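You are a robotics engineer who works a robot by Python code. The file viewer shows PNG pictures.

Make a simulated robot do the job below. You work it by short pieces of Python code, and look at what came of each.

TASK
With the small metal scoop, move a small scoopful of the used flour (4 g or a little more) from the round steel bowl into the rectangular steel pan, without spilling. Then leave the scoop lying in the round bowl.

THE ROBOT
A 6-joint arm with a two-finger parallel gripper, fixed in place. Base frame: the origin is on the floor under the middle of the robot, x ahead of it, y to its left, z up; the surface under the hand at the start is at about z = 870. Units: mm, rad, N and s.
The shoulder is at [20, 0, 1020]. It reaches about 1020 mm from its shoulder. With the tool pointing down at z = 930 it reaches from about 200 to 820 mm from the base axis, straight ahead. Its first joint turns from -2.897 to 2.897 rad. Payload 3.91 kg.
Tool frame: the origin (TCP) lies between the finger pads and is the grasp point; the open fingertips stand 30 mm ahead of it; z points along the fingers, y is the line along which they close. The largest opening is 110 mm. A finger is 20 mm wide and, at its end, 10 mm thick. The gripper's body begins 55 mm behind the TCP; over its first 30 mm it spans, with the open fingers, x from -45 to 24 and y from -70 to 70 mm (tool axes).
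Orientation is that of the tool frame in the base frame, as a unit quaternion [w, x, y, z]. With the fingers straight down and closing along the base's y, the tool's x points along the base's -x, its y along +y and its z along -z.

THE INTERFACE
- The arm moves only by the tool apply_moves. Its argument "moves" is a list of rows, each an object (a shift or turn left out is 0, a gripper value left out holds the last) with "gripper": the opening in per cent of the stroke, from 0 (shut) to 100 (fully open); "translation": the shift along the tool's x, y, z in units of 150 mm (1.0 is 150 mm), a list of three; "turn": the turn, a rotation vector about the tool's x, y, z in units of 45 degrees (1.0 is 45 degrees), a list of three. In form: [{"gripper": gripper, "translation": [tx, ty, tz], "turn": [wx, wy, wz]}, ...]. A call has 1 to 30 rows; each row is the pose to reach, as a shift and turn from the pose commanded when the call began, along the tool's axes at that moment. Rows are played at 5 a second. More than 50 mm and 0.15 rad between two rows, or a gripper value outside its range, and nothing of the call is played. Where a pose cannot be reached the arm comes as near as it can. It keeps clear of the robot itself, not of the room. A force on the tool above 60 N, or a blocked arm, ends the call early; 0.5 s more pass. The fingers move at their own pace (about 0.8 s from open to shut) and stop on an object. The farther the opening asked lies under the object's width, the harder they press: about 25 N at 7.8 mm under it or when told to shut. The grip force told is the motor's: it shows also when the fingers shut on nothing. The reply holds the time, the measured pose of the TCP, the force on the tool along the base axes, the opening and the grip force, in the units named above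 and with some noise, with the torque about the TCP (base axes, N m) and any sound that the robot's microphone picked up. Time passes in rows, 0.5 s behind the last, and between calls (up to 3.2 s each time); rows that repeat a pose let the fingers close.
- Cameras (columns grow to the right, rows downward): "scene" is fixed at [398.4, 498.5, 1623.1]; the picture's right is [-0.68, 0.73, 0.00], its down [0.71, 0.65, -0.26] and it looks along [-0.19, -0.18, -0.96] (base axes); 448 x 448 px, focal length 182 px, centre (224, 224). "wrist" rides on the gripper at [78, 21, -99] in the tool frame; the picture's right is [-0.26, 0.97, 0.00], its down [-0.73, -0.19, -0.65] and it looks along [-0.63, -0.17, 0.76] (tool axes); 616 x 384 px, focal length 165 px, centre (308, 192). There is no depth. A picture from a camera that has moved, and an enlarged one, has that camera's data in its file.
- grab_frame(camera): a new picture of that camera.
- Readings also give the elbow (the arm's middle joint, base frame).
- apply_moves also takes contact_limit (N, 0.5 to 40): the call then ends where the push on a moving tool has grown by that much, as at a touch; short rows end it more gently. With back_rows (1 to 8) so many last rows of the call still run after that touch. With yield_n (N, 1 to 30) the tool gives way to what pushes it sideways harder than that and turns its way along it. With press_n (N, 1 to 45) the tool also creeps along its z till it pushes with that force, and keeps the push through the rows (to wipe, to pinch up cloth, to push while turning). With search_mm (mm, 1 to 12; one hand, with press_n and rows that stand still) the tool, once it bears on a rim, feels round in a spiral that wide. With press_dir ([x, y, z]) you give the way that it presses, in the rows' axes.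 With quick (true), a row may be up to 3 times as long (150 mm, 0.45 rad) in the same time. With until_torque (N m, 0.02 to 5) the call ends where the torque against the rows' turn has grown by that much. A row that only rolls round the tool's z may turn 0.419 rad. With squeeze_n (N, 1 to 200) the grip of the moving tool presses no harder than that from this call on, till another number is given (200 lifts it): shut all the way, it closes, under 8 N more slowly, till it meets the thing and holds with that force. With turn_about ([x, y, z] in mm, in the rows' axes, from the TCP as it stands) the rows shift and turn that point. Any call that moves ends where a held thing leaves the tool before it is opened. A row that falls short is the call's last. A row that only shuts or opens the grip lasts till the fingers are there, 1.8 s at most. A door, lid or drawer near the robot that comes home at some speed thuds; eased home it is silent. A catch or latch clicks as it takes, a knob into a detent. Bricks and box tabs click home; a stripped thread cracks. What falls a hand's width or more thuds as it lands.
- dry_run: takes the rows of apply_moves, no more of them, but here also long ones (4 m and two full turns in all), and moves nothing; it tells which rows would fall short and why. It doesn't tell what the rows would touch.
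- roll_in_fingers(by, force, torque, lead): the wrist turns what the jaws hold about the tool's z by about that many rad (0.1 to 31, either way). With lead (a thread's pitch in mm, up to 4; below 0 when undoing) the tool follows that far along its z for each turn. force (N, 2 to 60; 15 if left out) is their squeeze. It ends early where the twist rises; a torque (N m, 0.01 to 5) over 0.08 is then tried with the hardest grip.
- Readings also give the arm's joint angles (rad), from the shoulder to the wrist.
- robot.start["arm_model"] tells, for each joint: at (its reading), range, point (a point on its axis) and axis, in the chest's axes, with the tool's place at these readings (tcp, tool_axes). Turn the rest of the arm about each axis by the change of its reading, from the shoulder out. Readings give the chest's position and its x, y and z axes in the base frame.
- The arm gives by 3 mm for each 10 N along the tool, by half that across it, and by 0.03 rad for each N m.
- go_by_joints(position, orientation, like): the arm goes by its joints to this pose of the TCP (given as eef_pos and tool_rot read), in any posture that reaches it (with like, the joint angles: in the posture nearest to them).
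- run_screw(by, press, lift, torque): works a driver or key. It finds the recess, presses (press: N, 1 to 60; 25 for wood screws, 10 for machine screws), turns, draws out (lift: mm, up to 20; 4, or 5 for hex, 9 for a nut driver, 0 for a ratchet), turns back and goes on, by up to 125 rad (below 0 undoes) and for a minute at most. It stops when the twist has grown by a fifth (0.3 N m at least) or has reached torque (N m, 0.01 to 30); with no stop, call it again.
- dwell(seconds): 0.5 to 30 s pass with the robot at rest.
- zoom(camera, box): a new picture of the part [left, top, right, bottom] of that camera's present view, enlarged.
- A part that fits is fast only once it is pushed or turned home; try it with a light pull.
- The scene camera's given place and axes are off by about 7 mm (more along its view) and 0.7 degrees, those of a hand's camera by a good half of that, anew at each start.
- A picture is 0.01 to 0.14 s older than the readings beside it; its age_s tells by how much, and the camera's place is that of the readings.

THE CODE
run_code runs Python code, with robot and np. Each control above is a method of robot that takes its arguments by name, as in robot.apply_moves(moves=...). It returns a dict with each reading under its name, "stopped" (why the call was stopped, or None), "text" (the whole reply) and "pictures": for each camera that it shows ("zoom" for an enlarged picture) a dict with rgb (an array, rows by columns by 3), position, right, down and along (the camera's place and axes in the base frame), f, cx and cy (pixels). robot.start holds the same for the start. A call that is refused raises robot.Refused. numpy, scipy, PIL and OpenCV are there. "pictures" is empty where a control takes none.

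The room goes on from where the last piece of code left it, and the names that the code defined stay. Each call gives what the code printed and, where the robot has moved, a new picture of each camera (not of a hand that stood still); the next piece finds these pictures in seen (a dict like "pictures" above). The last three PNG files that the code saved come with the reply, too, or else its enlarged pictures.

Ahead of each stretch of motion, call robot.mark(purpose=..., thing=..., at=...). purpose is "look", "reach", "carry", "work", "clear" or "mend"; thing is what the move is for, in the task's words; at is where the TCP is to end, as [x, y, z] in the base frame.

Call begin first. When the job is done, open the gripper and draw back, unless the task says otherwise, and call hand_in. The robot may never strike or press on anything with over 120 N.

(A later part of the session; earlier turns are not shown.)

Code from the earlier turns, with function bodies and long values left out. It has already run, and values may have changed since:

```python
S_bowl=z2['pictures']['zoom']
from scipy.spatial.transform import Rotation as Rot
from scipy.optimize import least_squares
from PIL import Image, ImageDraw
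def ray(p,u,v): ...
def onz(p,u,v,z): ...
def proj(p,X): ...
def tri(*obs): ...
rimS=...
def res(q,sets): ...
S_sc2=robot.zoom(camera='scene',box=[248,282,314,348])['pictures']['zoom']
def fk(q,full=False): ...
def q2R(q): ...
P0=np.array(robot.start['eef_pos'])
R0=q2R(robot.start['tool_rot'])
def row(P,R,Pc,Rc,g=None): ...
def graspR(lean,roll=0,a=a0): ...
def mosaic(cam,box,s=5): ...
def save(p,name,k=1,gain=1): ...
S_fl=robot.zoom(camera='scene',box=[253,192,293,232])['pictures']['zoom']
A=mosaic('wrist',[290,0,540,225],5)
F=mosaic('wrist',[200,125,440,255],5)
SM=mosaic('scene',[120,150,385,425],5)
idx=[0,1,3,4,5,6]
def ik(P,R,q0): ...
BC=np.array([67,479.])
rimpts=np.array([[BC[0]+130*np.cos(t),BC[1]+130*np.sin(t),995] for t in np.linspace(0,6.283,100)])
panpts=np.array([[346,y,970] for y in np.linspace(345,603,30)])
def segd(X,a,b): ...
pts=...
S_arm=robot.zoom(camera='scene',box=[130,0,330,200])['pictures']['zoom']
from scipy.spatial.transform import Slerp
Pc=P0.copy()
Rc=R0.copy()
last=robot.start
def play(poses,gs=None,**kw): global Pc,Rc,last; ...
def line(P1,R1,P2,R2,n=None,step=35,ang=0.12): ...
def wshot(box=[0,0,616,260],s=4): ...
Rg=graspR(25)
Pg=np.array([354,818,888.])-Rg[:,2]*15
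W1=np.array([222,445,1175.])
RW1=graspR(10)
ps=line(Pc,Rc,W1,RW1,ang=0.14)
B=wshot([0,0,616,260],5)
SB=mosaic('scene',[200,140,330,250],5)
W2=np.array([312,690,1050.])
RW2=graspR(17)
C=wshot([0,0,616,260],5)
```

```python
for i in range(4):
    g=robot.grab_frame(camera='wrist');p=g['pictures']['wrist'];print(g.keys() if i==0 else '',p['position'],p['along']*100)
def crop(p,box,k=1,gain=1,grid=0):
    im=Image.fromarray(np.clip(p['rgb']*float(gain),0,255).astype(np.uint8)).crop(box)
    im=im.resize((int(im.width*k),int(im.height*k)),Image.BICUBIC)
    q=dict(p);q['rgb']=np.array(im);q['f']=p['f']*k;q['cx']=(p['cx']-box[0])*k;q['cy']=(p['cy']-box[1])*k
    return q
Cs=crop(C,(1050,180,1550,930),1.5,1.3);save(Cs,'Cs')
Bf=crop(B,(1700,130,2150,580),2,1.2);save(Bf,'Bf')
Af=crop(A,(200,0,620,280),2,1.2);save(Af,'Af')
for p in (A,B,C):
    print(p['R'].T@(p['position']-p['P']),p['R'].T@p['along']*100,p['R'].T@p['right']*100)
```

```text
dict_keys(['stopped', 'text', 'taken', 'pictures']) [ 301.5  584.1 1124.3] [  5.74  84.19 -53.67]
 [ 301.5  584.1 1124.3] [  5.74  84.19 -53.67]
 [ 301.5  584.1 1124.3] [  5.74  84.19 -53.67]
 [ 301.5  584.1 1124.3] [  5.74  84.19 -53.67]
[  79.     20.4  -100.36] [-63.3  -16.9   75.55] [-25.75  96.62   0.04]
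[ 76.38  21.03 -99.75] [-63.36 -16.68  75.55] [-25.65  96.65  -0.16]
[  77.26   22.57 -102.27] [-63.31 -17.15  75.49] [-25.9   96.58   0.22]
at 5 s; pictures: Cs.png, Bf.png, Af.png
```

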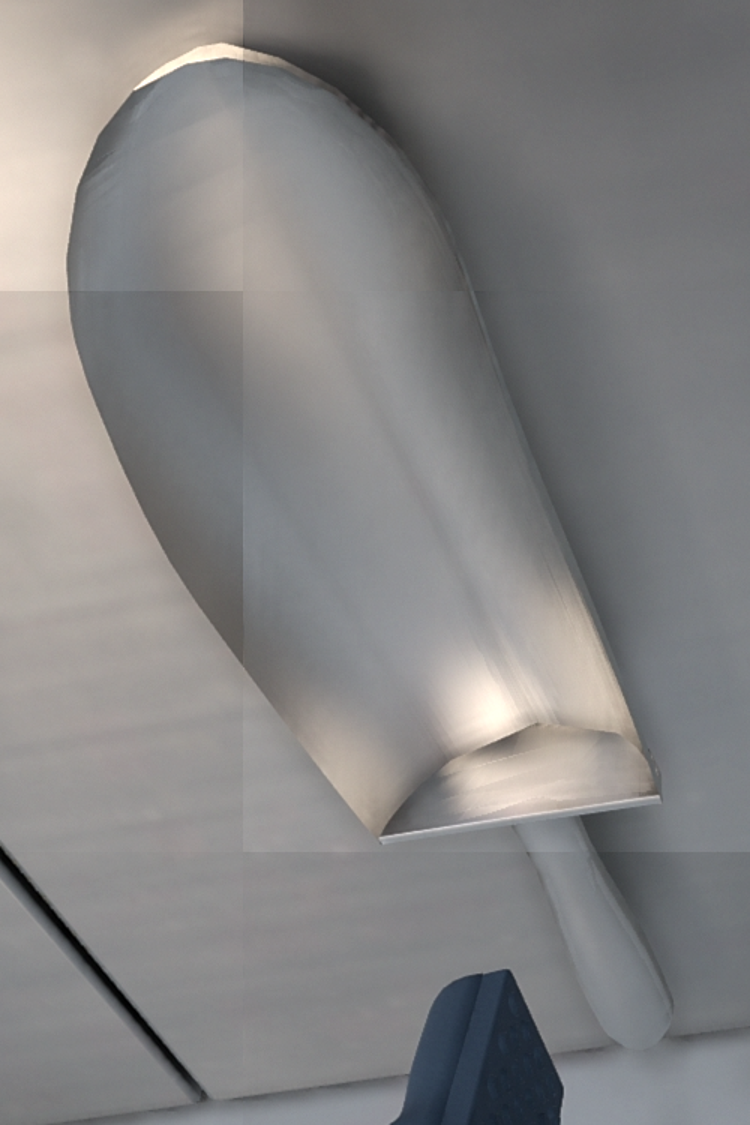

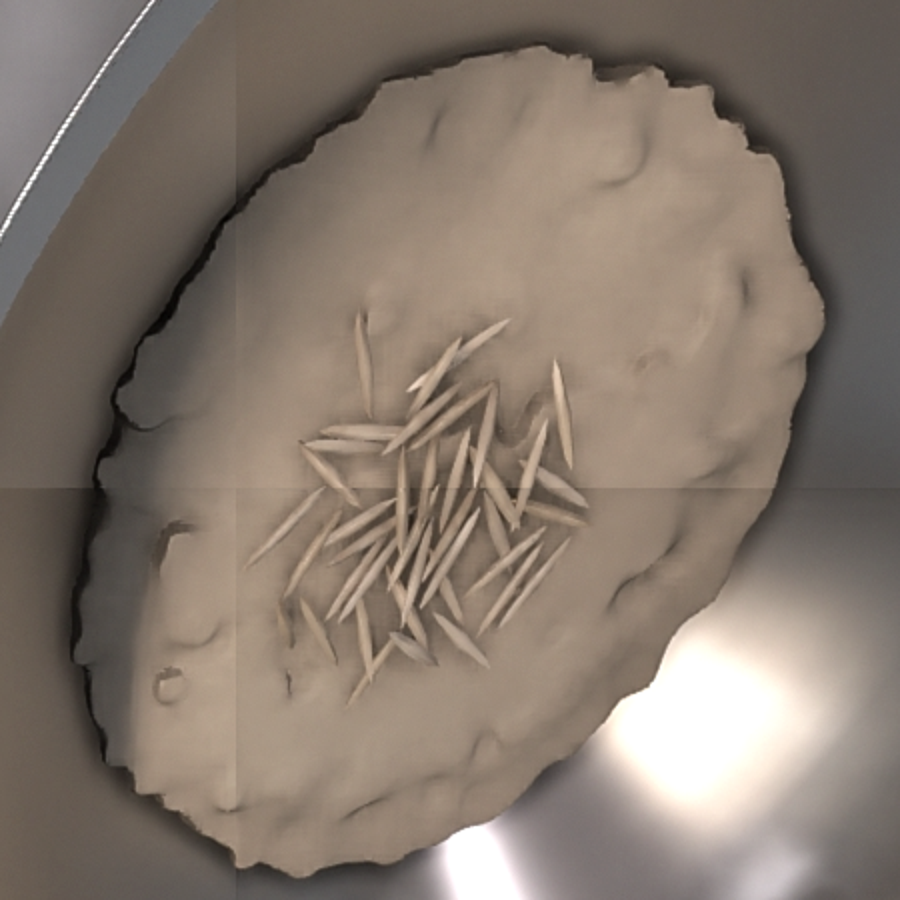

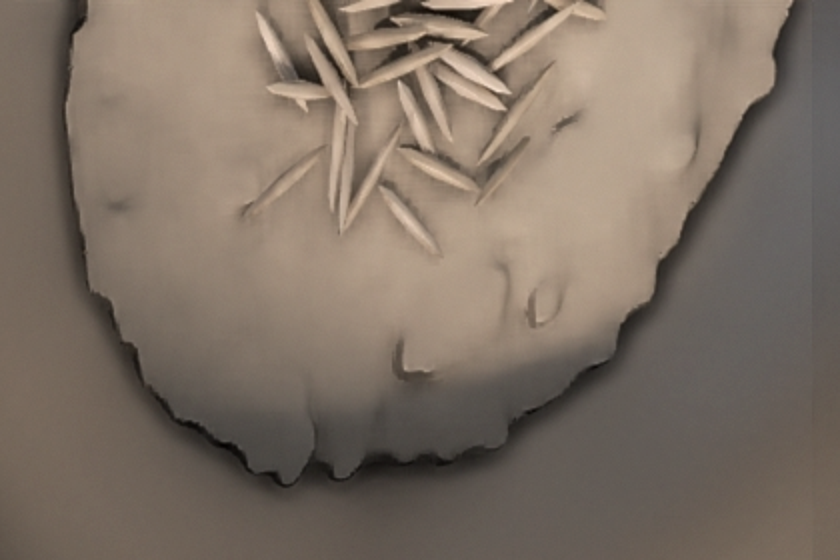

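```python
print(last['pictures']['wrist']['position'],C['position'],seen['wrist']['position'])
def nrm(p,u,v): return np.array([(u-p['cx'])/p['f'],(v-p['cy'])/p['f']])
views={'S':SM,'A':A,'B':B,'C':C}
def o(v,p,u,w): return (v,nrm(p,u,w))
def sf(u,v): return o('S',S_fl,u/2,v/2)
pts={
'f1':[sf(246,378),o('A',Af,245,214),o('B',Bf,361,312)],
'f2':[sf(297,472),o('A',Af,342,233),o('B',Bf,302,443)],
'f3':[sf(346,560),o('A',Af,440,256),o('B',Bf,245,568)],
'f4':[sf(388,686),o('A',Af,542,307),o('B',Bf,169,686)],
'f5':[sf(353,298),o('A',Af,258,12),o('B',Bf,510,319)],
'f6':[sf(424,288),o('B',Bf,556,360)],
'f7':[sf(632,455),o('B',Bf,489,668)],
'f8':[sf(556,574),o('B',Bf,349,704),o('A',Af,605,17)],
'e9':[sf(125,565),o('A',Af,287,483),o('B',Bf,117,402)],
'e10':[sf(634,762),o('B',Bf,240,866),o('A',Af,768,93)],
'c1':[o('S',S_sc2,300,203),o('A',A,1027,528),o('C',Cs,661,799)],
'c2':[o('S',S_sc2,229,318),o('A',A,973,644),o('C',Cs,381,842)],
'seamw':[o('S',SM,838,1141),o('A',A,1081,742),o('C',Cs,204,1099)],
'seamf':[o('S',SM,265,563),o('A',A,198,922),o('B',B,520,4)],
'T':[o('S',SM,153,808),o('A',A,321,1072),o('B',B,280,407)],
'd1':[o('S',SM,230,707),o('B',B,446,330)],
'd2':[o('S',SM,250,729),o('A',A,329,1006),o('B',B,517,406)],
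'd3':[o('S',SM,189,791),o('A',A,333,1050),o('B',B,370,432)],
'd4':[o('S',SM,170,769),o('A',A,305,1054),o('B',B,302,356)],
'tip':[o('A',A,692,660),o('C',Cs,218,43)],
}
toolobs=[((10,-55.1,30),nrm(F,255,234)),((-10,-55.1,30),nrm(F,298,309)),((10,55.1,30),nrm(F,861,88)),((-10,55.1,30),nrm(F,863,190)),
((10,-27.45,30),nrm(Cs,510,969)),((-10,-27.45,30),nrm(Cs,563,1087)),((10,27.45,30),nrm(C,1698,752))]
rimobs=[o('S',S_bowl,*uv) for uv in rimS]+[o('A',A,*uv) for uv in [(75,0),(88,120),(130,250),(200,355),(300,428),(420,455),(550,428),(680,345),(800,225),(900,88),(948,0)]]+[o('B',B,2*u,2*v) for u,v in [(945,0),(865,100),(820,190),(806,270),(822,345),(950,410),(1050,387),(1160,309),(1240,205),(1285,110),(1297,30)]]
def camR(p): 
    M=np.stack([p['right'],p['down'],p['along']],1);U,_,V=np.linalg.svd(M);return U@V
def runBA():
    global sol,cams,X3,rim,names,vn
    names=list(pts);vn=[v for v in views if v!='S']
    def unpack(x):
        cams={}
        Rs=camR(SM);cams['S']=(SM['position']+x[0:3],Rs@Rot.from_rotvec(x[3:6]).as_matrix())
        for i,v in enumerate(vn):
            Rv=camR(views[v]);e=x[12+6*i:18+6*i]
            cams[v]=(views[v]['position']+Rv@x[6:9]+e[:3],Rv@Rot.from_rotvec(x[9:12]+e[3:]).as_matrix())
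        k=12+6*len(vn)
        return cams,x[k:k+4],x[k+4:].reshape(-1,3)
    Rm=camR({'right':np.array([-.2577,.9662,0]),'along':np.array([-.633,-.169,.7553]),'down':np.cross([-.633,-.169,.7553],[-.2577,.9662,0])});pm=np.array([78,21,-99.4])
    def f(x):
        cams,rim,X=unpack(x);r=[x[0:3]/6,x[3:6]/.01,x[6:9]/3,x[9:12]/.006]
        for i in range(len(vn)): r+=[x[12+6*i:15+6*i]/.8,x[15+6*i:18+6*i]/.0015]
        for n,Xi in zip(names,X):
            for v,uv in pts[n]:
                c=cams[v][1].T@(Xi-cams[v][0]);r.append((c[:2]/c[2]-uv)/.0015)
        for T,uv in toolobs:
            c=(Rm@Rot.from_rotvec(x[9:12]).as_matrix()).T@(np.array(T)-pm-Rm@x[6:9]);r.append((c[:2]/c[2]-uv)/.005)
        for v,uv in rimobs:
            d=cams[v][1]@np.r_[uv,1];Xr=cams[v][0]+d*(rim[2]-cams[v][0][2])/d[2];r.append([(np.hypot(*(Xr[:2]-rim[:2]))-rim[3])/.8])
        return np.concatenate(r)
    X0=[]
    for n in names:
        X0.append(tri(*[(views[v],uv[0]*views[v]['f']+views[v]['cx'],uv[1]*views[v]['f']+views[v]['cy']) for v,uv in pts[n]])[0])
    x0=np.r_[np.zeros(12+6*len(vn)),[67,479,995,130],np.ravel(X0)]
    sol=least_squares(f,x0,loss='soft_l1',f_scale=2,x_scale='jac')
    cams,rim,X=unpack(sol.x);X3=dict(zip(names,X))
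    sd=np.sqrt(np.diag(np.linalg.inv(sol.jac.T@sol.jac)))[16+6*len(vn):].reshape(-1,3)
    print('rms',np.sqrt(np.mean(sol.fun**2)),'scene',sol.x[:3],np.degrees(sol.x[3:6]),'mount',sol.x[6:9],np.degrees(sol.x[9:12]));print('rim',rim)
    print(sol.x[12:12+6*len(vn)].reshape(-1,6)*[1,1,1,57,57,57])
    for n,s_ in zip(names,sd):
        es=[]
        for v,uv in pts[n]:
            c=cams[v][1].T@(X3[n]-cams[v][0]);es.append(round(float(np.linalg.norm(c[:2]/c[2]-uv)*850),1))
        print(n,X3[n],s_,es)
runBA()
def cal(p,v):
    q=dict(p);q['position']=cams[v][0];q['right'],q['down'],q['along']=cams[v][1].T;return q
```

```text
Traceback (most recent call last):
  File "code12", line 2, in <module>
    print(last['pictures']['wrist']['position'],C['position'],seen['wrist']['position'])
          ~~~~~~~~~~~~~~~~^^^^^^^^^
KeyError: 'wrist'
at 5 s; pictures: none, as the robot has not moved
```

```python
def nrm(p,u,v): return np.array([(u-p['cx'])/p['f'],(v-p['cy'])/p['f']])
views={'S':SM,'A':A,'B':B,'C':C}
def o(v,p,u,w): return (v,nrm(p,u,w))
def sf(u,v): return o('S',S_fl,u/2,v/2)
pts={
'f1':[sf(246,378),o('A',Af,245,214),o('B',Bf,361,312)],
'f2':[sf(297,472),o('A',Af,342,233),o('B',Bf,302,443)],
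'f3':[sf(346,560),o('A',Af,440,256),o('B',Bf,245,568)],
'f4':[sf(388,686),o('A',Af,542,307),o('B',Bf,169,686)],
'f5':[sf(353,298),o('A',Af,258,12),o('B',Bf,510,319)],
'f6':[sf(424,288),o('B',Bf,556,360)],
'f7':[sf(632,455),o('B',Bf,489,668)],
'f8':[sf(556,574),o('B',Bf,349,704),o('A',Af,605,17)],
'e9':[sf(125,565),o('A',Af,287,483),o('B',Bf,117,402)],
'e10':[sf(634,762),o('B',Bf,240,866),o('A',Af,768,93)],
'c1':[o('S',S_sc2,300,203),o('A',A,1027,528),o('C',Cs,661,799)],
'c2':[o('S',S_sc2,229,318),o('A',A,973,644),o('C',Cs,381,842)],
'seamw':[o('S',SM,838,1141),o('A',A,1081,742),o('C',Cs,204,1099)],
'seamf':[o('S',SM,265,563),o('A',A,198,922),o('B',B,520,4)],
'T':[o('S',SM,153,808),o('A',A,321,1072),o('B',B,280,407)],
'd1':[o('S',SM,230,707),o('B',B,446,330)],
'd2':[o('S',SM,250,729),o('A',A,329,1006),o('B',B,517,406)],
'd3':[o('S',SM,189,791),o('A',A,333,1050),o('B',B,370,432)],
'd4':[o('S',SM,170,769),o('A',A,305,1054),o('B',B,302,356)],
'tip':[o('A',A,692,660),o('C',Cs,218,43)],
}
toolobs=[((10,-55.1,30),nrm(F,255,234)),((-10,-55.1,30),nrm(F,298,309)),((10,55.1,30),nrm(F,861,88)),((-10,55.1,30),nrm(F,863,190)),
((10,-27.45,30),nrm(Cs,510,969)),((-10,-27.45,30),nrm(Cs,563,1087)),((10,27.45,30),nrm(C,1698,752))]
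rimobs=[o('S',S_bowl,*uv) for uv in rimS]+[o('A',A,*uv) for uv in [(75,0),(88,120),(130,250),(200,355),(300,428),(420,455),(550,428),(680,345),(800,225),(900,88),(948,0)]]+[o('B',B,2*u,2*v) for u,v in [(945,0),(865,100),(820,190),(806,270),(822,345),(950,410),(1050,387),(1160,309),(1240,205),(1285,110),(1297,30)]]
def camR(p): 
    M=np.stack([p['right'],p['down'],p['along']],1);U,_,V=np.linalg.svd(M);return U@V
def runBA():
    global sol,cams,X3,rim,names,vn
    names=list(pts);vn=[v for v in views if v!='S']
    def unpack(x):
        cams={}
        Rs=camR(SM);cams['S']=(SM['position']+x[0:3],Rs@Rot.from_rotvec(x[3:6]).as_matrix())
        for i,v in enumerate(vn):
            Rv=camR(views[v]);e=x[12+6*i:18+6*i]
            cams[v]=(views[v]['position']+Rv@x[6:9]+e[:3],Rv@Rot.from_rotvec(x[9:12]+e[3:]).as_matrix())
        k=12+6*len(vn)
        return cams,x[k:k+4],x[k+4:].reshape(-1,3)
    Rm=camR({'right':np.array([-.2577,.9662,0]),'along':np.array([-.633,-.169,.7553]),'down':np.cross([-.633,-.169,.7553],[-.2577,.9662,0])});pm=np.array([78,21,-99.4])
    def f(x):
        cams,rim,X=unpack(x);r=[x[0:3]/6,x[3:6]/.01,x[6:9]/3,x[9:12]/.006]
        for i in range(len(vn)): r+=[x[12+6*i:15+6*i]/.8,x[15+6*i:18+6*i]/.0015]
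        for n,Xi in zip(names,X):
            for v,uv in pts[n]:
                c=cams[v][1].T@(Xi-cams[v][0]);r.append((c[:2]/c[2]-uv)/.0015)
        for T,uv in toolobs:
            c=(Rm@Rot.from_rotvec(x[9:12]).as_matrix()).T@(np.array(T)-pm-Rm@x[6:9]);r.append((c[:2]/c[2]-uv)/.005)
        for v,uv in rimobs:
            d=cams[v][1]@np.r_[uv,1];Xr=cams[v][0]+d*(rim[2]-cams[v][0][2])/d[2];r.append([(np.hypot(*(Xr[:2]-rim[:2]))-rim[3])/.8])
        return np.concatenate(r)
    X0=[]
    for n in names:
        X0.append(tri(*[(views[v],uv[0]*views[v]['f']+views[v]['cx'],uv[1]*views[v]['f']+views[v]['cy']) for v,uv in pts[n]])[0])
    x0=np.r_[np.zeros(12+6*len(vn)),[67,479,995,130],np.ravel(X0)]
    sol=least_squares(f,x0,loss='soft_l1',f_scale=2,x_scale='jac')
    cams,rim,X=unpack(sol.x);X3=dict(zip(names,X))
    sd=np.sqrt(np.diag(np.linalg.inv(sol.jac.T@sol.jac)))[16+6*len(vn):].reshape(-1,3)
    print('rms',np.sqrt(np.mean(sol.fun**2)),'scene',sol.x[:3],np.degrees(sol.x[3:6]),'mount',sol.x[6:9],np.degrees(sol.x[9:12]));print('rim',rim)
    print(sol.x[12:12+6*len(vn)].reshape(-1,6)*[1,1,1,57,57,57])
    for n,s_ in zip(names,sd):
        es=[]
        for v,uv in pts[n]:
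            c=cams[v][1].T@(X3[n]-cams[v][0]);es.append(round(float(np.linalg.norm(c[:2]/c[2]-uv)*850),1))
        print(n,X3[n],s_,es)
runBA()
def cal(p,v):
    q=dict(p);q['position']=cams[v][0];q['right'],q['down'],q['along']=cams[v][1].T;return q
```

```text
rms 0.8201232653394718 scene [ 0.06  1.26 -4.78] [ 0.03  0.03 -0.6 ] mount [-2.87 -1.09 -0.75] [-0.04  0.21 -0.01]
rim [ 65.55 478.68 990.95 130.21]
[[-0.12  0.43  0.52 -0.04  0.02  0.02]
 [-0.1  -0.35 -0.98  0.05 -0.04  0.03]
 [ 0.21 -0.09  0.43  0.    0.04 -0.04]]
f1 [ 83.76 442.62 880.91] [1.02 0.96 3.23] [0.6, 0.8, 0.6]
f2 [ 91.55 461.58 881.33] [0.98 1.02 3.21] [0.2, 0.4, 0.3]
f3 [100.28 480.43 884.12] [0.95 1.11 3.25] [1.2, 0.7, 0.9]
f4 [113.25 501.07 883.13] [0.9  1.19 3.19] [0.2, 0.2, 0.3]
f5 [ 57.2  446.62 883.65] [1.12 0.98 3.19] [0.9, 0.4, 0.5]
f6 [ 45.07 455.17 879.8 ] [2.05 1.37 4.68] [0.2, 0.1]
f7 [ 47.49 505.61 887.06] [1.81 1.6  4.1 ] [0.4, 0.2]
f8 [ 74.69 510.18 884.48] [1.04 1.23 3.19] [0.4, 1.1, 1.3]
e9 [128.04 449.49 881.57] [0.89 0.99 3.26] [0.3, 2.2, 1.3]
e10 [ 93.09 542.66 882.89] [0.98 1.41 3.21] [1.1, 0.7, 0.4]
c1 [324.87 769.58 905.39] [1.07 2.6  2.8 ] [0.4, 0.9, 0.7]
c2 [393.97 781.42 891.95] [1.56 2.96 3.14] [0.6, 1.0, 1.0]
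seamw [500.99 901.62 865.63] [2.29 3.75 3.1 ] [1.6, 0.5, 0.9]
seamf [506.84 320.63 861.07] [2.64 1.3  3.63] [0.3, 2.9, 0.8]
T [680.16 397.19 882.23] [3.59 1.79 3.47] [1.2, 0.3, 0.3]
d1 [594.2  385.02 883.78] [3.02 1.54 3.39] [0.6, 0.1]
d2 [593.73 408.47 885.09] [2.96 1.58 3.37] [0.3, 3.1, 1.0]
d3 [653.01 407.96 886.38] [3.36 1.74 3.4 ] [0.7, 3.1, 0.7]
d4 [654.73 385.14 880.91] [3.42 1.7  3.44] [0.2, 0.6, 0.1]
tip [371.15 642.11 870.71] [1.18 1.44 3.2 ] [5.5, 1.1]
at 5 s; pictures: none, as the robot has not moved
```

```python
As=crop(A,(670,460,1240,730),2.2,1.4);save(As,'As')
Ss=crop(S_sc2,(0,0,448,448),2,1.4);save(Ss,'Ss')
print(tri((cal(S_sc2,'S'),400,354),(cal(A,'A'),1192,513),(cal(Cs,'C'),636,1015)))
print(tri((cal(S_sc2,'S'),273,261),(cal(A,'A'),1012,566)))
print('heel',tri((cal(S_sc2,'S'),247,238),(cal(Cs,'C'),538,723)))
```

```text
(array([345.26, 857.49, 893.21]), [1.0, 2.2, 1.3])
(array([354.34, 784.89, 888.21]), [2.4, 2.4])
heel (array([354.87, 774.66, 865.  ]), [0.5, 0.5])
at 5 s; pictures: As.png, Ss.png
```

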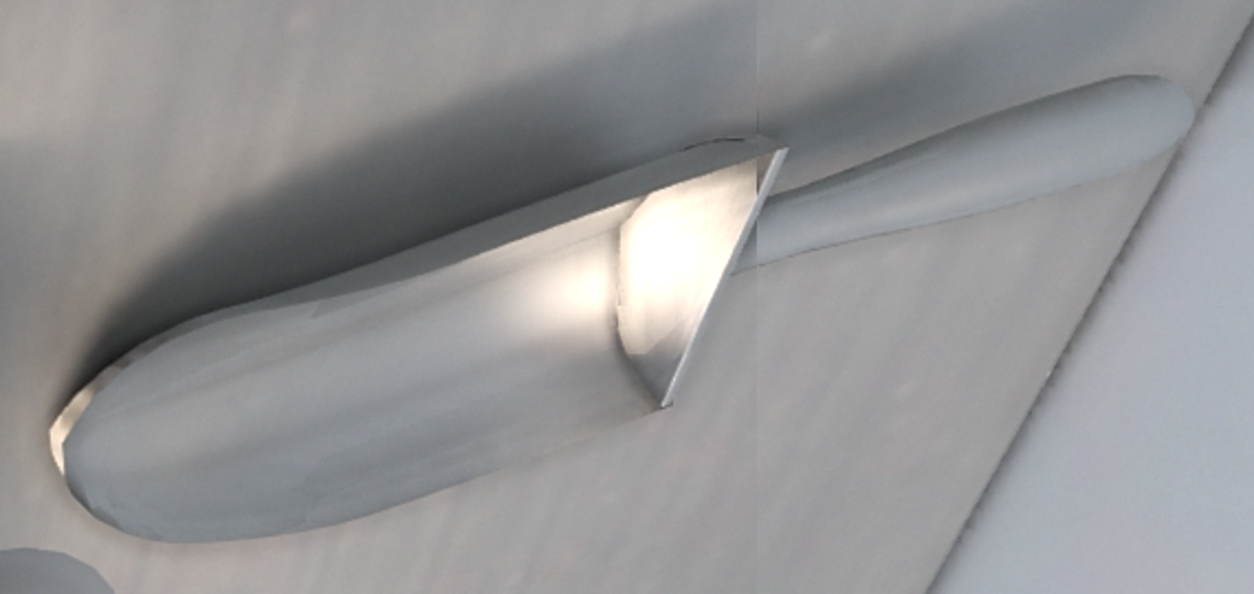

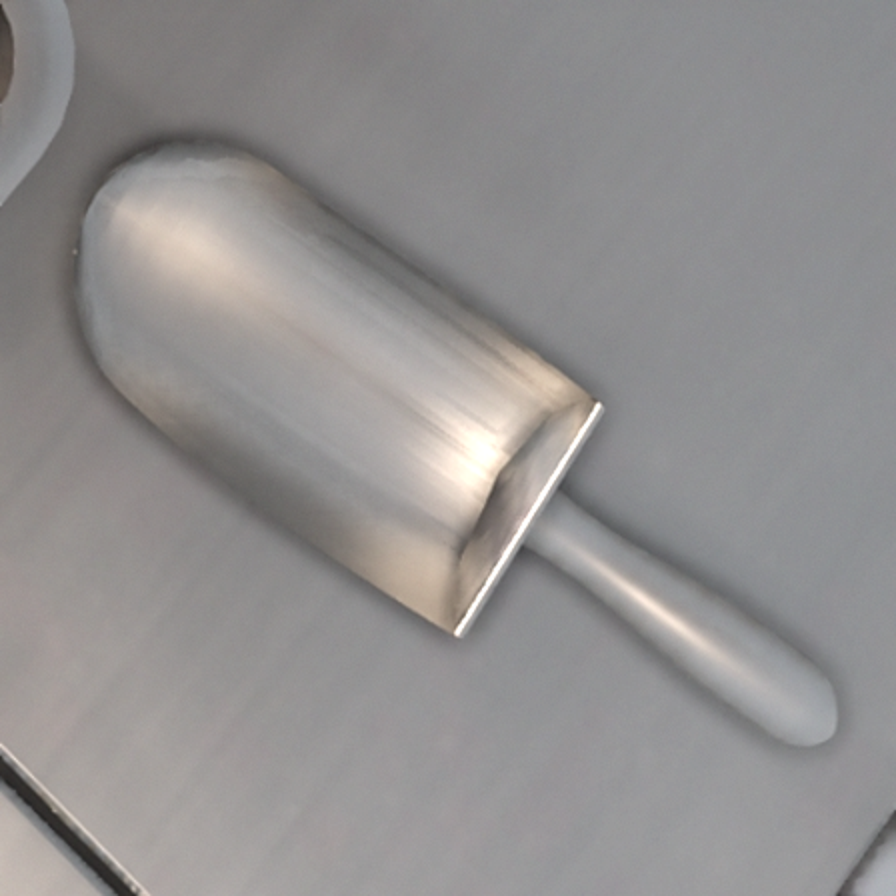

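```python
from scipy.interpolate import CubicSpline, PchipInterpolator
outl={'S':(Ss,[(598,402),(540,358),(480,315),(420,272),(340,217),(280,174),(240,151),(200,142),(165,145),(130,162),(105,182),(85,212),(76,255),(77,300),(87,345),(110,385),(160,432),(230,487),(300,536),(380,588),(457,636)]),
'C':(Cs,[(381,842),(310,750),(243,662),(170,560),(120,465),(80,360),(67,265),(77,190),(100,135),(135,89),(180,57),(218,43),(280,57),(340,92),(390,140),(440,220),(475,295),(520,430),(580,590),(640,750)]),
'A':(As,[(667,406),(560,447),(450,486),(340,523),(200,543),(130,535),(85,505),(52,462),(50,432),(80,385),(130,352),(200,320),(280,303),(400,277),(520,234),(640,197),(780,150)])}
hsil={'S':(Ss,[(562,492),(620,534),(680,569),(740,608),(800,653),(830,685),(527,547),(580,586),(640,635),(700,684),(760,728),(795,745),(832,735)]),
'A':(As,[(772,195),(850,167),(950,126),(1050,93),(1125,75),(735,272),(830,247),(950,221),(1060,188),(1160,155),(1195,105)]),
'C':(Cs,[(515,826),(545,885),(570,955),(598,1022),(582,817),(612,880),(650,950),(672,1000),(645,1048)])}
# scoop frame: x toward tip, z up out of the mouth, origin top middle of back plate
fr=np.array([0,.25,.5,.72,.86,.96])
def rimcurve(sh,n=200):
    L=sh[0];w=sh[1:7];h=sh[7:14]
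    P=np.array([[L*f,w_,h_] for f,w_,h_ in zip(fr,w,h[:6])]);P=np.vstack([P,[[L,0,h[6]]],P[::-1]*[1,-1,1]])
    t=np.r_[0,np.cumsum(np.linalg.norm(np.diff(P,axis=0),axis=1))]
    return CubicSpline(t,P,bc_type='natural')(np.linspace(0,t[-1],n))
def handle(hp,n=60):
    s=np.linspace(0,1,n);return np.stack([-hp[0]*s,0*s,hp[1]+(hp[2]-hp[1])*s],1),PchipInterpolator([0,.25,.5,.75,1],hp[3:8])(s)
def pdist(uv,poly):
    a=poly[:-1];d=poly[1:]-a;t=np.clip(((uv-a)*d).sum(1)/(d*d).sum(1),0,1);e=uv-a-t[:,None]*d;k=np.argmin((e*e).sum(1))
    return np.sign(d[k,0]*e[k,1]-d[k,1]*e[k,0])*np.linalg.norm(e[k])
def fitscoop():
    global So,SR,sh,hp
    def f(x):
        O=x[:3];R=Rot.from_euler('ZYX',x[3:6],degrees=True).as_matrix();sh=x[6:20];hp=x[20:28];r=[]
        rc=rimcurve(sh)@R.T+O;hc,hr=handle(hp);hc=hc@R.T+O
        for v,(p,uvs) in outl.items():
            c=cal(p,v);poly=proj(c,rc);k=((O-c['position'])@c['along'])/c['f']
            r+=[pdist(np.array(uv,float),poly)*k for uv in uvs]
        for v,(p,uvs) in hsil.items():
            c=cal(p,v)
            for uv in uvs:
                o_,d=ray(c,*uv);r.append((np.linalg.norm(np.cross(hc-o_,d),axis=1)-hr).min())
        r+=list(rc[0]-X3['c2'])+list(rc[-1]-X3['c1'])+[x[4]]
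        r+=list(.1*np.diff(sh[7:14],2))
        return r
    x0=np.r_[359,775,898,-82,0,-11,135,36,36,35,33,26,15,0,-3,-8,-13,-20,-26,-29,82,-10,-6,8,8,10,11,10]
    s=least_squares(f,x0,loss='soft_l1');x=s.x
    So=x[:3];SR=Rot.from_euler('ZYX',x[3:6],degrees=True).as_matrix();sh=x[6:20];hp=x[20:28]
    print('rms',np.sqrt(np.mean(s.fun**2)),'\npose',x[:6],'\nshape',sh,'\nhandle',hp)
fitscoop()
hc,hr=handle(hp,7);print(np.c_[hc@SR.T+So,hr]);print(rimcurve(sh,21)@SR.T+So)
```

```text
rms 0.2379575441130779 
pose [ 467.94  794.41 1476.4   -80.4    -0.06  -10.78] 
shape [ 129.84   35.69   37.4    38.27   37.61   34.58   21.56 -588.13 -588.59 -590.57 -596.2  -604.85 -614.53 -624.45] 
handle [  80.18 -603.24 -593.64    9.43    7.81    9.37   10.94   10.57]
[[356.74 775.01 883.81   9.43]
 [354.81 788.24 885.37   8.  ]
 [352.88 801.46 886.93   8.1 ]
 [350.94 814.69 888.49   9.37]
 [349.01 827.92 890.05  10.65]
 [347.08 841.14 891.6   10.92]
 [345.15 854.37 893.16  10.57]]
[[394.09 781.33 891.98]
 [397.58 765.76 891.7 ]
 [400.95 750.17 891.26]
 [404.09 734.53 890.5 ]
 [406.79 718.85 889.28]
 [408.85 703.16 887.29]
 [410.14 687.69 883.24]
 [409.29 672.94 876.94]
 [401.97 660.2  871.46]
 [389.16 651.02 865.57]
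 [374.47 646.31 863.11]
 [361.01 646.27 871.01]
 [349.   651.25 881.69]
 [340.54 661.33 890.23]
 [337.4  675.4  897.3 ]
 [335.1  690.71 901.54]
 [332.65 706.33 903.6 ]
 [330.49 722.1  904.71]
 [328.56 737.94 905.24]
 [326.74 753.8  905.38]
 [324.96 769.66 905.33]]
at 5 s; pictures: none, as the robot has not moved
```

```python
dz=sh[7];So=So+SR[:,2]*dz;sh[7:14]-=dz;hp[1:3]-=dz
print(So,sh,hp)
G=So+SR@np.array([-27,0,hp[1]+(hp[2]-hp[1])*27/hp[0]])
hd=SR@np.array([hp[0],0,hp[1]-hp[2]]);ah=np.array([hd[0],hd[1],0]);ah/=np.linalg.norm(ah)
Rg=graspR(21,0,ah);Pg=G-Rg[:,2]*15.5
q,e=ik(Pg,Rg,[-1.1,1.2,0,.5,0,1,0]);print(G,Pg,q,e)
W3=Pg-Rg[:,2]*25+np.array([0,0,25])
print(robot.dry_run(moves=[row(W3,Rg,Pc,Rc),row(Pg,Rg,Pc,Rc)])['text'])
robot.mark(purpose='reach',thing='small metal scoop',at=list(map(float,Pg)))
ps=line(Pc,Rc,W3,Rg,step=30)
r=play(ps,np.linspace(50,42,len(ps)+1)[1:])
D=wshot([120,0,480,260],5);save(D,'D',0.7,1.3)
```

```text
[359.53 775.49 898.66] [129.84  35.69  37.4   38.27  37.61  34.58  21.56   0.    -0.46  -2.44  -8.07 -16.72 -26.4  -36.32] [ 80.18 -15.11  -5.51   9.43   7.81   9.37  10.94  10.57]
[352.84 801.74 886.96] [353.64 796.24 901.43] [-1.13  1.35  0.    0.27  0.21  1.22 -0.63] 0.0002956122141478496
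every row is in reach
clock: 6.4
eef_pos: [355.1, 785.4, 949.4]
tool_rot: [-0.117, 0.742, -0.645, -0.138]
wrist_force: [-0.7, -0.3, -0.6]
torque: [-0.02, 0.02, 0.0]
grip_width: 45.6
grasp_force: 0.0
joint angles: [-1.119, 1.278, 0.0, 0.286, 0.213, 1.279, -0.623]
elbow: [194.1, 352.3, 1170.1]
joints allow a turn about the tool's z of: [3.491, -2.269]
chest position: [-0.5, -0.2, 1020.3]
chest axes: [[1.0, 0.0, 0.0], [0.0, 1.0, 0.0], [0.0, 0.0, 1.0]]
err [ 0.17 -1.97 -0.37] [-0.18  0.23 -0.26]
at 6 s; pictures: scene, wrist, D.png
```

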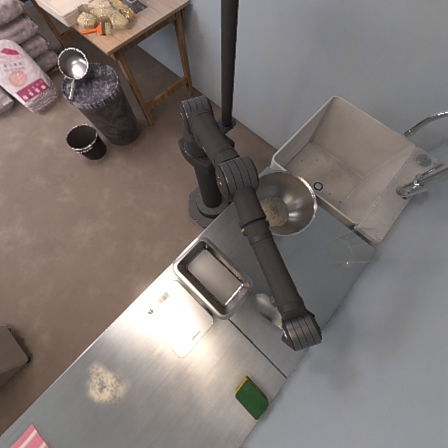

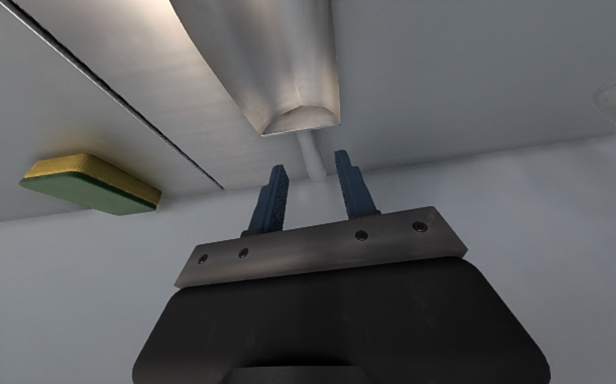

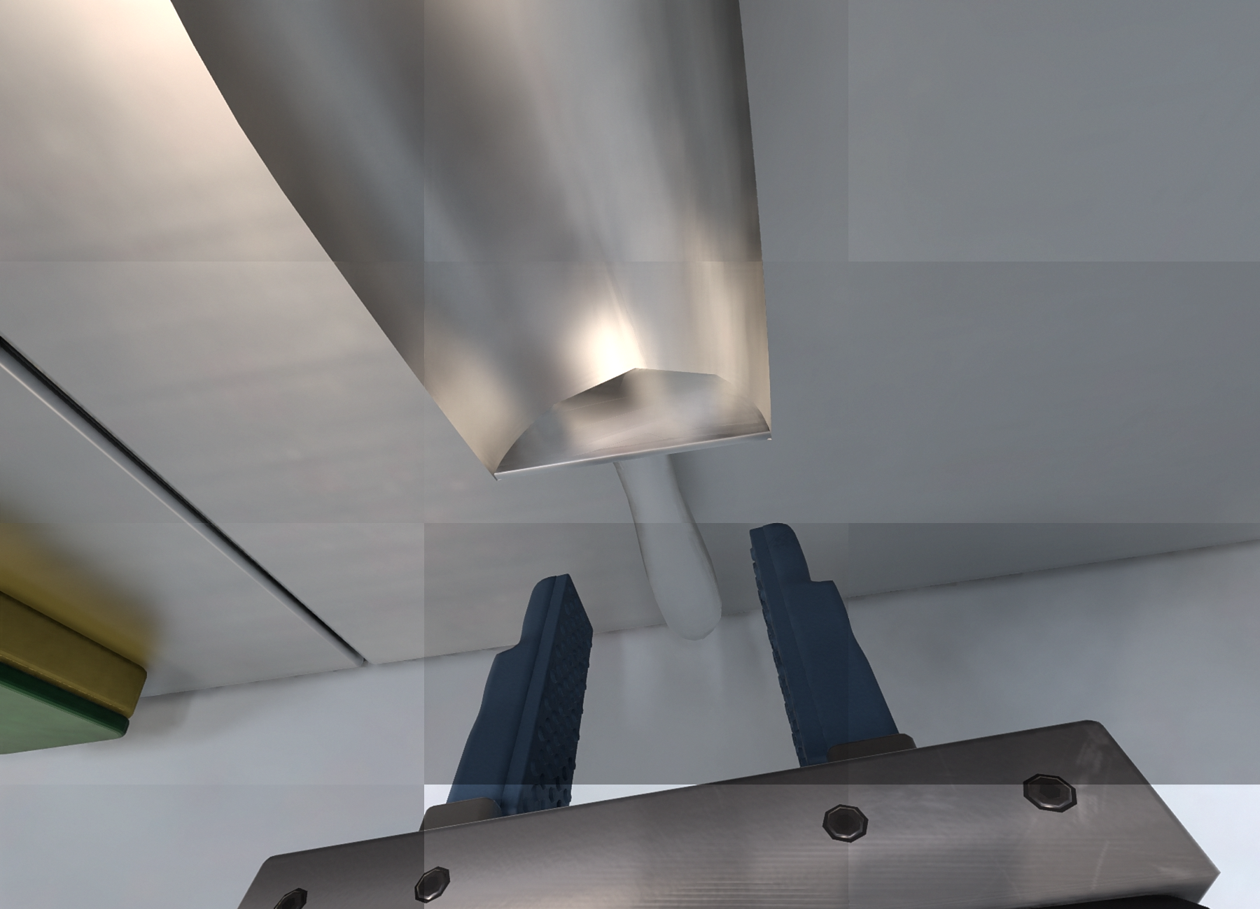

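```python
Ds=crop(D,(0,0,1800,1300),0.7)
views['D']=D
pts['c1'].append(o('D',Ds,771,436));pts['c2'].append(o('D',Ds,496,477));pts['seamw'].append(o('D',Ds,365,664))
pts['heel']=[o('S',Ss,497,474),o('C',Cs,538,723),o('D',Ds,636,368)]
pts.pop('tip')
runBA()
outl['D']=(Ds,[(171,0),(240,128),(325,255),(425,388),(739,0),(752,150),(765,300)])
hsil['D']=(Ds,[(616,465),(634,520),(646,575),(660,613),(669,456),(686,505),(708,560),(721,600),(697,638)])
fitscoop()
dz=sh[7];So=So+SR[:,2]*dz;sh[7:14]-=dz;hp[1:3]-=dz
print(So,sh,hp)
hc,hr=handle(hp,7);print(np.c_[hc@SR.T+So,hr]);print((rimcurve(sh,21)@SR.T+So)[8:13])
print(D['R'].T@(D['position']-D['P']),Rc.T@(D['position']-Pc))
```

```text
rms 0.7152939553908739 scene [-1.69  0.22 -6.51] [ 0.01  0.   -0.46] mount [-2.38 -1.28 -0.83] [-0.11  0.05  0.08]
rim [ 66.87 478.13 993.52 129.22]
[[ 0.18  0.62  0.67 -0.04  0.06  0.03]
 [-0.12 -0.52 -0.39  0.06 -0.04  0.  ]
 [ 0.37  0.03  0.02 -0.   -0.02  0.01]
 [-0.41 -0.12 -0.15 -0.01  0.03 -0.02]]
f1 [ 84.89 442.27 884.26] [0.94 0.89 2.55] [0.7, 0.8, 0.6]
f2 [ 92.68 461.07 884.71] [0.9  0.92 2.53] [0.2, 0.4, 0.3]
f3 [101.39 479.75 887.51] [0.87 0.98 2.58] [1.2, 0.7, 1.0]
f4 [114.33 500.19 886.55] [0.82 1.02 2.51] [0.2, 0.2, 0.3]
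f5 [ 58.53 446.33 886.91] [1.   0.9  2.51] [0.9, 0.4, 0.4]
f6 [ 46.62 454.79 883.32] [1.93 1.3  4.16] [0.2, 0.1]
f7 [ 49.1  504.85 890.47] [1.67 1.47 3.54] [0.4, 0.2]
f8 [ 76.07 509.35 887.83] [0.91 1.06 2.51] [0.4, 1.1, 1.2]
e9 [128.87 448.96 885.04] [0.85 0.9  2.6 ] [0.3, 2.3, 1.3]
e10 [ 94.43 541.51 886.31] [0.85 1.17 2.53] [1.1, 0.7, 0.4]
c1 [325.21 766.47 908.82] [0.69 1.38 1.49] [0.4, 0.2, 0.8, 0.4]
c2 [393.4  777.8  895.43] [1.04 1.98 2.16] [0.3, 0.5, 0.5, 0.1]
seamw [500.39 897.33 868.34] [1.5  2.26 1.89] [1.8, 0.4, 0.1, 0.5]
seamf [504.68 320.06 864.57] [2.1  1.11 3.02] [0.3, 2.4, 0.7]
T [677.02 395.62 885.85] [2.74 1.42 2.89] [1.0, 0.5, 0.3]
d1 [591.61 383.76 887.23] [2.33 1.25 2.81] [0.7, 0.2]
d2 [591.18 407.06 888.6 ] [2.26 1.26 2.78] [0.2, 3.4, 1.1]
d3 [650.06 406.38 889.93] [2.55 1.37 2.82] [0.5, 2.7, 0.6]
d4 [651.72 383.73 884.5 ] [2.61 1.36 2.85] [0.1, 0.6, 0.2]
heel [353.72 770.22 871.19] [0.74 2.1  2.9 ] [0.9, 0.2, 0.3]
rms 0.3048294387727387 
pose [ 482.09  792.94 1551.68  -80.69   -0.06  -10.83] 
shape [ 130.59   35.22   37.18   37.72   37.19   33.03   20.72 -661.38 -660.96 -660.91 -668.45 -676.71 -685.08 -693.44] 
handle [  79.42 -676.34 -667.26    9.32    7.57    9.17   10.88   10.53]
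[359.51 772.15 902.09] [130.59  35.22  37.18  37.72  37.19  33.03  20.72   0.     0.42   0.46  -7.07 -15.33 -23.7  -32.06] [ 79.42 -14.97  -5.89   9.32   7.57   9.17  10.88  10.53]
[[356.74 771.67 887.39   9.32]
 [354.88 784.78 888.86   7.77]
 [353.02 797.89 890.33   7.86]
 [351.16 811.   891.81   9.17]
 [349.3  824.11 893.28  10.56]
 [347.44 837.22 894.75  10.86]
 [345.58 850.33 896.22  10.53]]
[[401.58 656.96 877.67]
 [389.46 647.15 872.69]
 [374.69 642.27 870.74]
 [360.91 642.48 878.23]
 [349.07 648.36 887.86]]
[  76.22   20.49 -100.85] [  77.82   20.81 -101.46]
at 6 s; pictures: none, as the robot has not moved
```

```python
G=So+SR@np.array([-27,0,hp[1]+(hp[2]-hp[1])*27/hp[0]])
hd=SR@np.array([hp[0],0,hp[1]-hp[2]]);ah=np.array([hd[0],hd[1],0]);ah/=np.linalg.norm(ah)
Rg=graspR(21,0,ah);Pg=G-Rg[:,2]*16+np.array([0,1,0]);print(G,Pg)
Ps=Pc.copy()
ps=[(Ps+(Pg-Ps)*t,Rg) for t in (0.35,0.68,0.9,1,1)]
r=play(ps,[42,42,42,42,0])
E=wshot([120,0,480,260],5);save(E,'E',0.7,1.3)
```

```text
[352.94 798.42 890.39] [353.75 793.74 905.33]
clock: 8.5
eef_pos: [351.9, 792.8, 905.2]
tool_rot: [-0.118, 0.742, -0.645, -0.138]
wrist_force: [-0.4, -0.1, -0.3]
torque: [-0.04, -0.01, -0.02]
grip_width: 17.7
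grasp_force: 24.9
joint angles: [-1.126, 1.328, 0.0, 0.3, 0.216, 1.215, -0.63]
elbow: [191.7, 360.3, 1150.0]
joints allow a turn about the tool's z of: [3.491, -2.269]
chest position: [-0.5, -0.2, 1020.3]
chest axes: [[1.0, 0.0, 0.0], [0.0, 1.0, 0.0], [0.0, 0.0, 1.0]]
err [-1.85 -0.94 -0.13] [-0.1   0.15 -0.05]
at 9 s; pictures: scene, wrist, E.png
```

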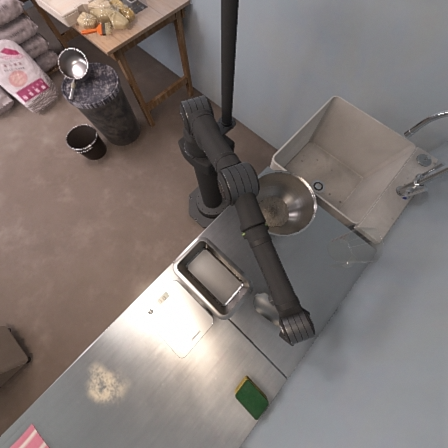

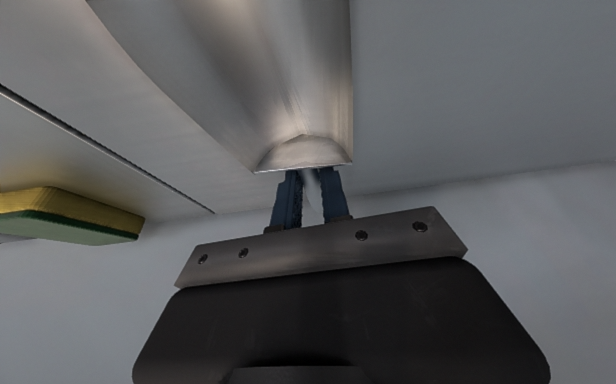

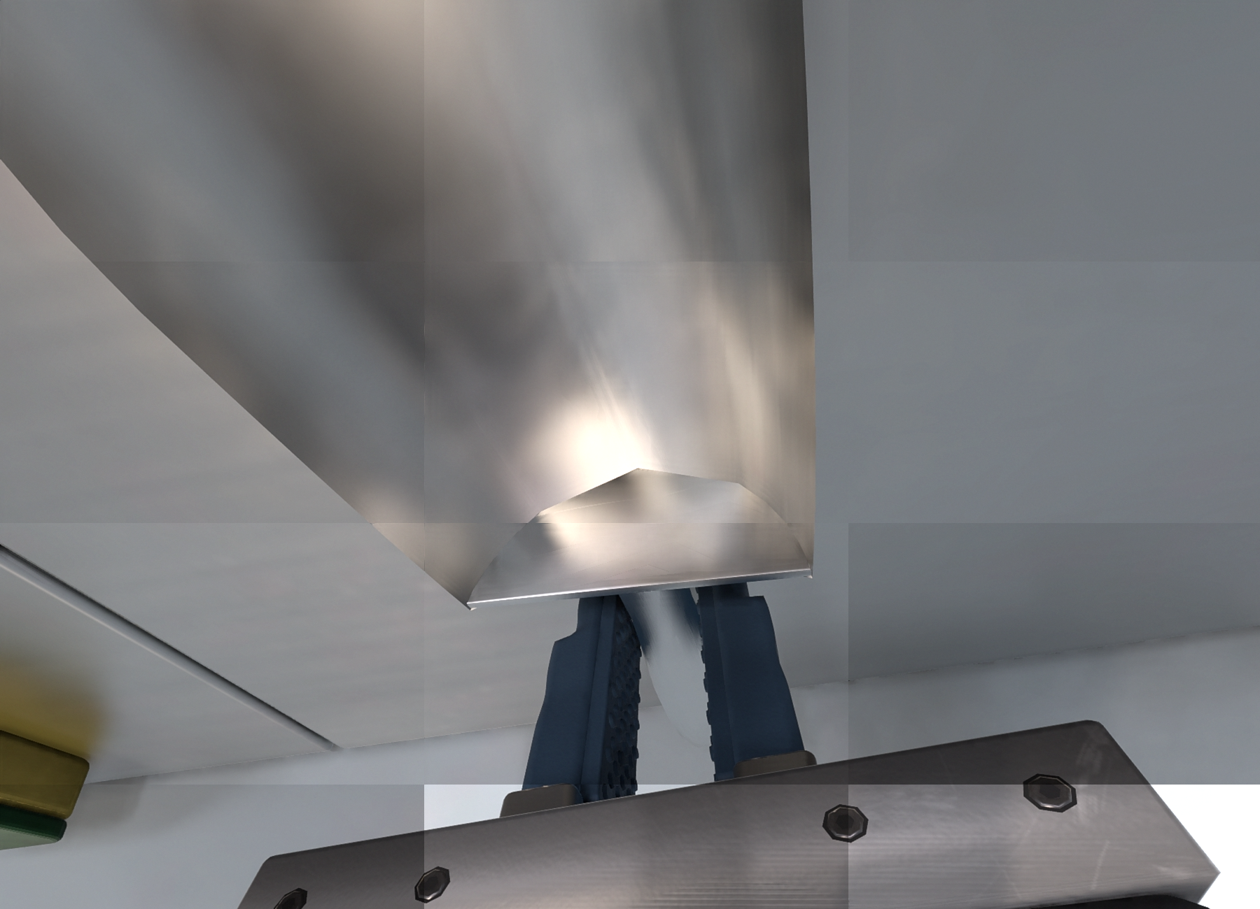

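```python
Es=crop(E,(0,0,1800,1300),0.7)
for p,P_,R_ in [(B,W1,RW1),(C,W2,RW2),(D,W3,Rg),(E,Pc,Rc)]:
    print(R_.T@(p['position']-P_),p['R'].T@(p['position']-p['P']))
def calw(p):
    q=dict(p);Rv=camR(p);q['position']=p['position']+Rv@sol.x[6:9];q['right'],q['down'],q['along']=(Rv@Rot.from_rotvec(sol.x[9:12]).as_matrix()).T;return q
kp={n:SR.T@(X3[n]-So) for n in('c1','c2','heel')};print(kp)
cE=calw(Es);print({n:proj(cE,X3[n]) for n in kp})
RmN=camR({'right':np.array([-.2577,.9662,0]),'along':np.array([-.633,-.169,.7553]),'down':np.cross([-.633,-.169,.7553],[-.2577,.9662,0])});pmN=np.array([77.8,21,-100.3])
def toolpose(p):
    R=camR(p)@RmN.T;return p['position']-R@pmN,R
Pt,Rt=toolpose(E);To=Rt.T@(So-Pt);TR=Rt.T@SR
def inhand(p,k,ol):
    c=calw(p);Pt,Rt=toolpose(p);g=np.array([-27,0,-11.9])
    def un(x):
        R=TR@Rot.from_rotvec(x[3:]).as_matrix();return To+TR@g+x[:3]-R@g,R
    def f(x):
        O,R=un(x);Ow=Pt+Rt@O;Rw=Rt@R;r=[]
        for n,uv in k.items(): r+=list((proj(c,Ow+Rw@kp[n])-uv)/1.5)
        poly=proj(c,(rimcurve(sh)@Rw.T+Ow))
        r+=[pdist(np.array(uv,float),poly)/4 for uv in ol]
        return np.r_[r,x[:3]/1.5,x[3:]/.2]
    s=least_squares(f,np.zeros(6));print('rms',np.sqrt(np.mean(s.fun**2)),'shift',s.x[:3],'rot',np.degrees(s.x[3:]));return un(s.x)
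To1,TR1=inhand(Es,{'c1':(811,573),'c2':(469,607),'heel':(638,468)},[(0,159),(62,232),(140,310),(260,420),(372,523),(802,0),(809,170),(814,340)])
TIP=np.array([sh[0],0,sh[13]]);print(To+TR@TIP,To1+TR1@TIP)
```

```text
[  77.16   21.02 -100.02] [ 76.38  21.03 -99.75]
[  77.38   24.18 -101.35] [  77.26   22.57 -102.27]
[  77.9    20.36 -101.49] [  76.22   20.49 -100.85]
[ 78.49  23.09 -99.61] [ 77.98  21.23 -99.34]
{'c1': array([  0.06, -35.42,   0.07]), 'c2': array([-0.11, 34.99, -0.09]), 'heel': array([  0.93,  -0.11, -31.49])}
{'c1': array([803.14, 582.73]), 'c2': array([461.03, 609.84]), 'heel': array([632.27, 473.22])}
rms 0.5601022879156597 shift [0.41 1.82 0.82] rot [0.6  0.08 0.57]
[154.43  -1.85 -23.25] [154.96  -1.74 -21.9 ]
at 9 s; pictures: none, as the robot has not moved
```

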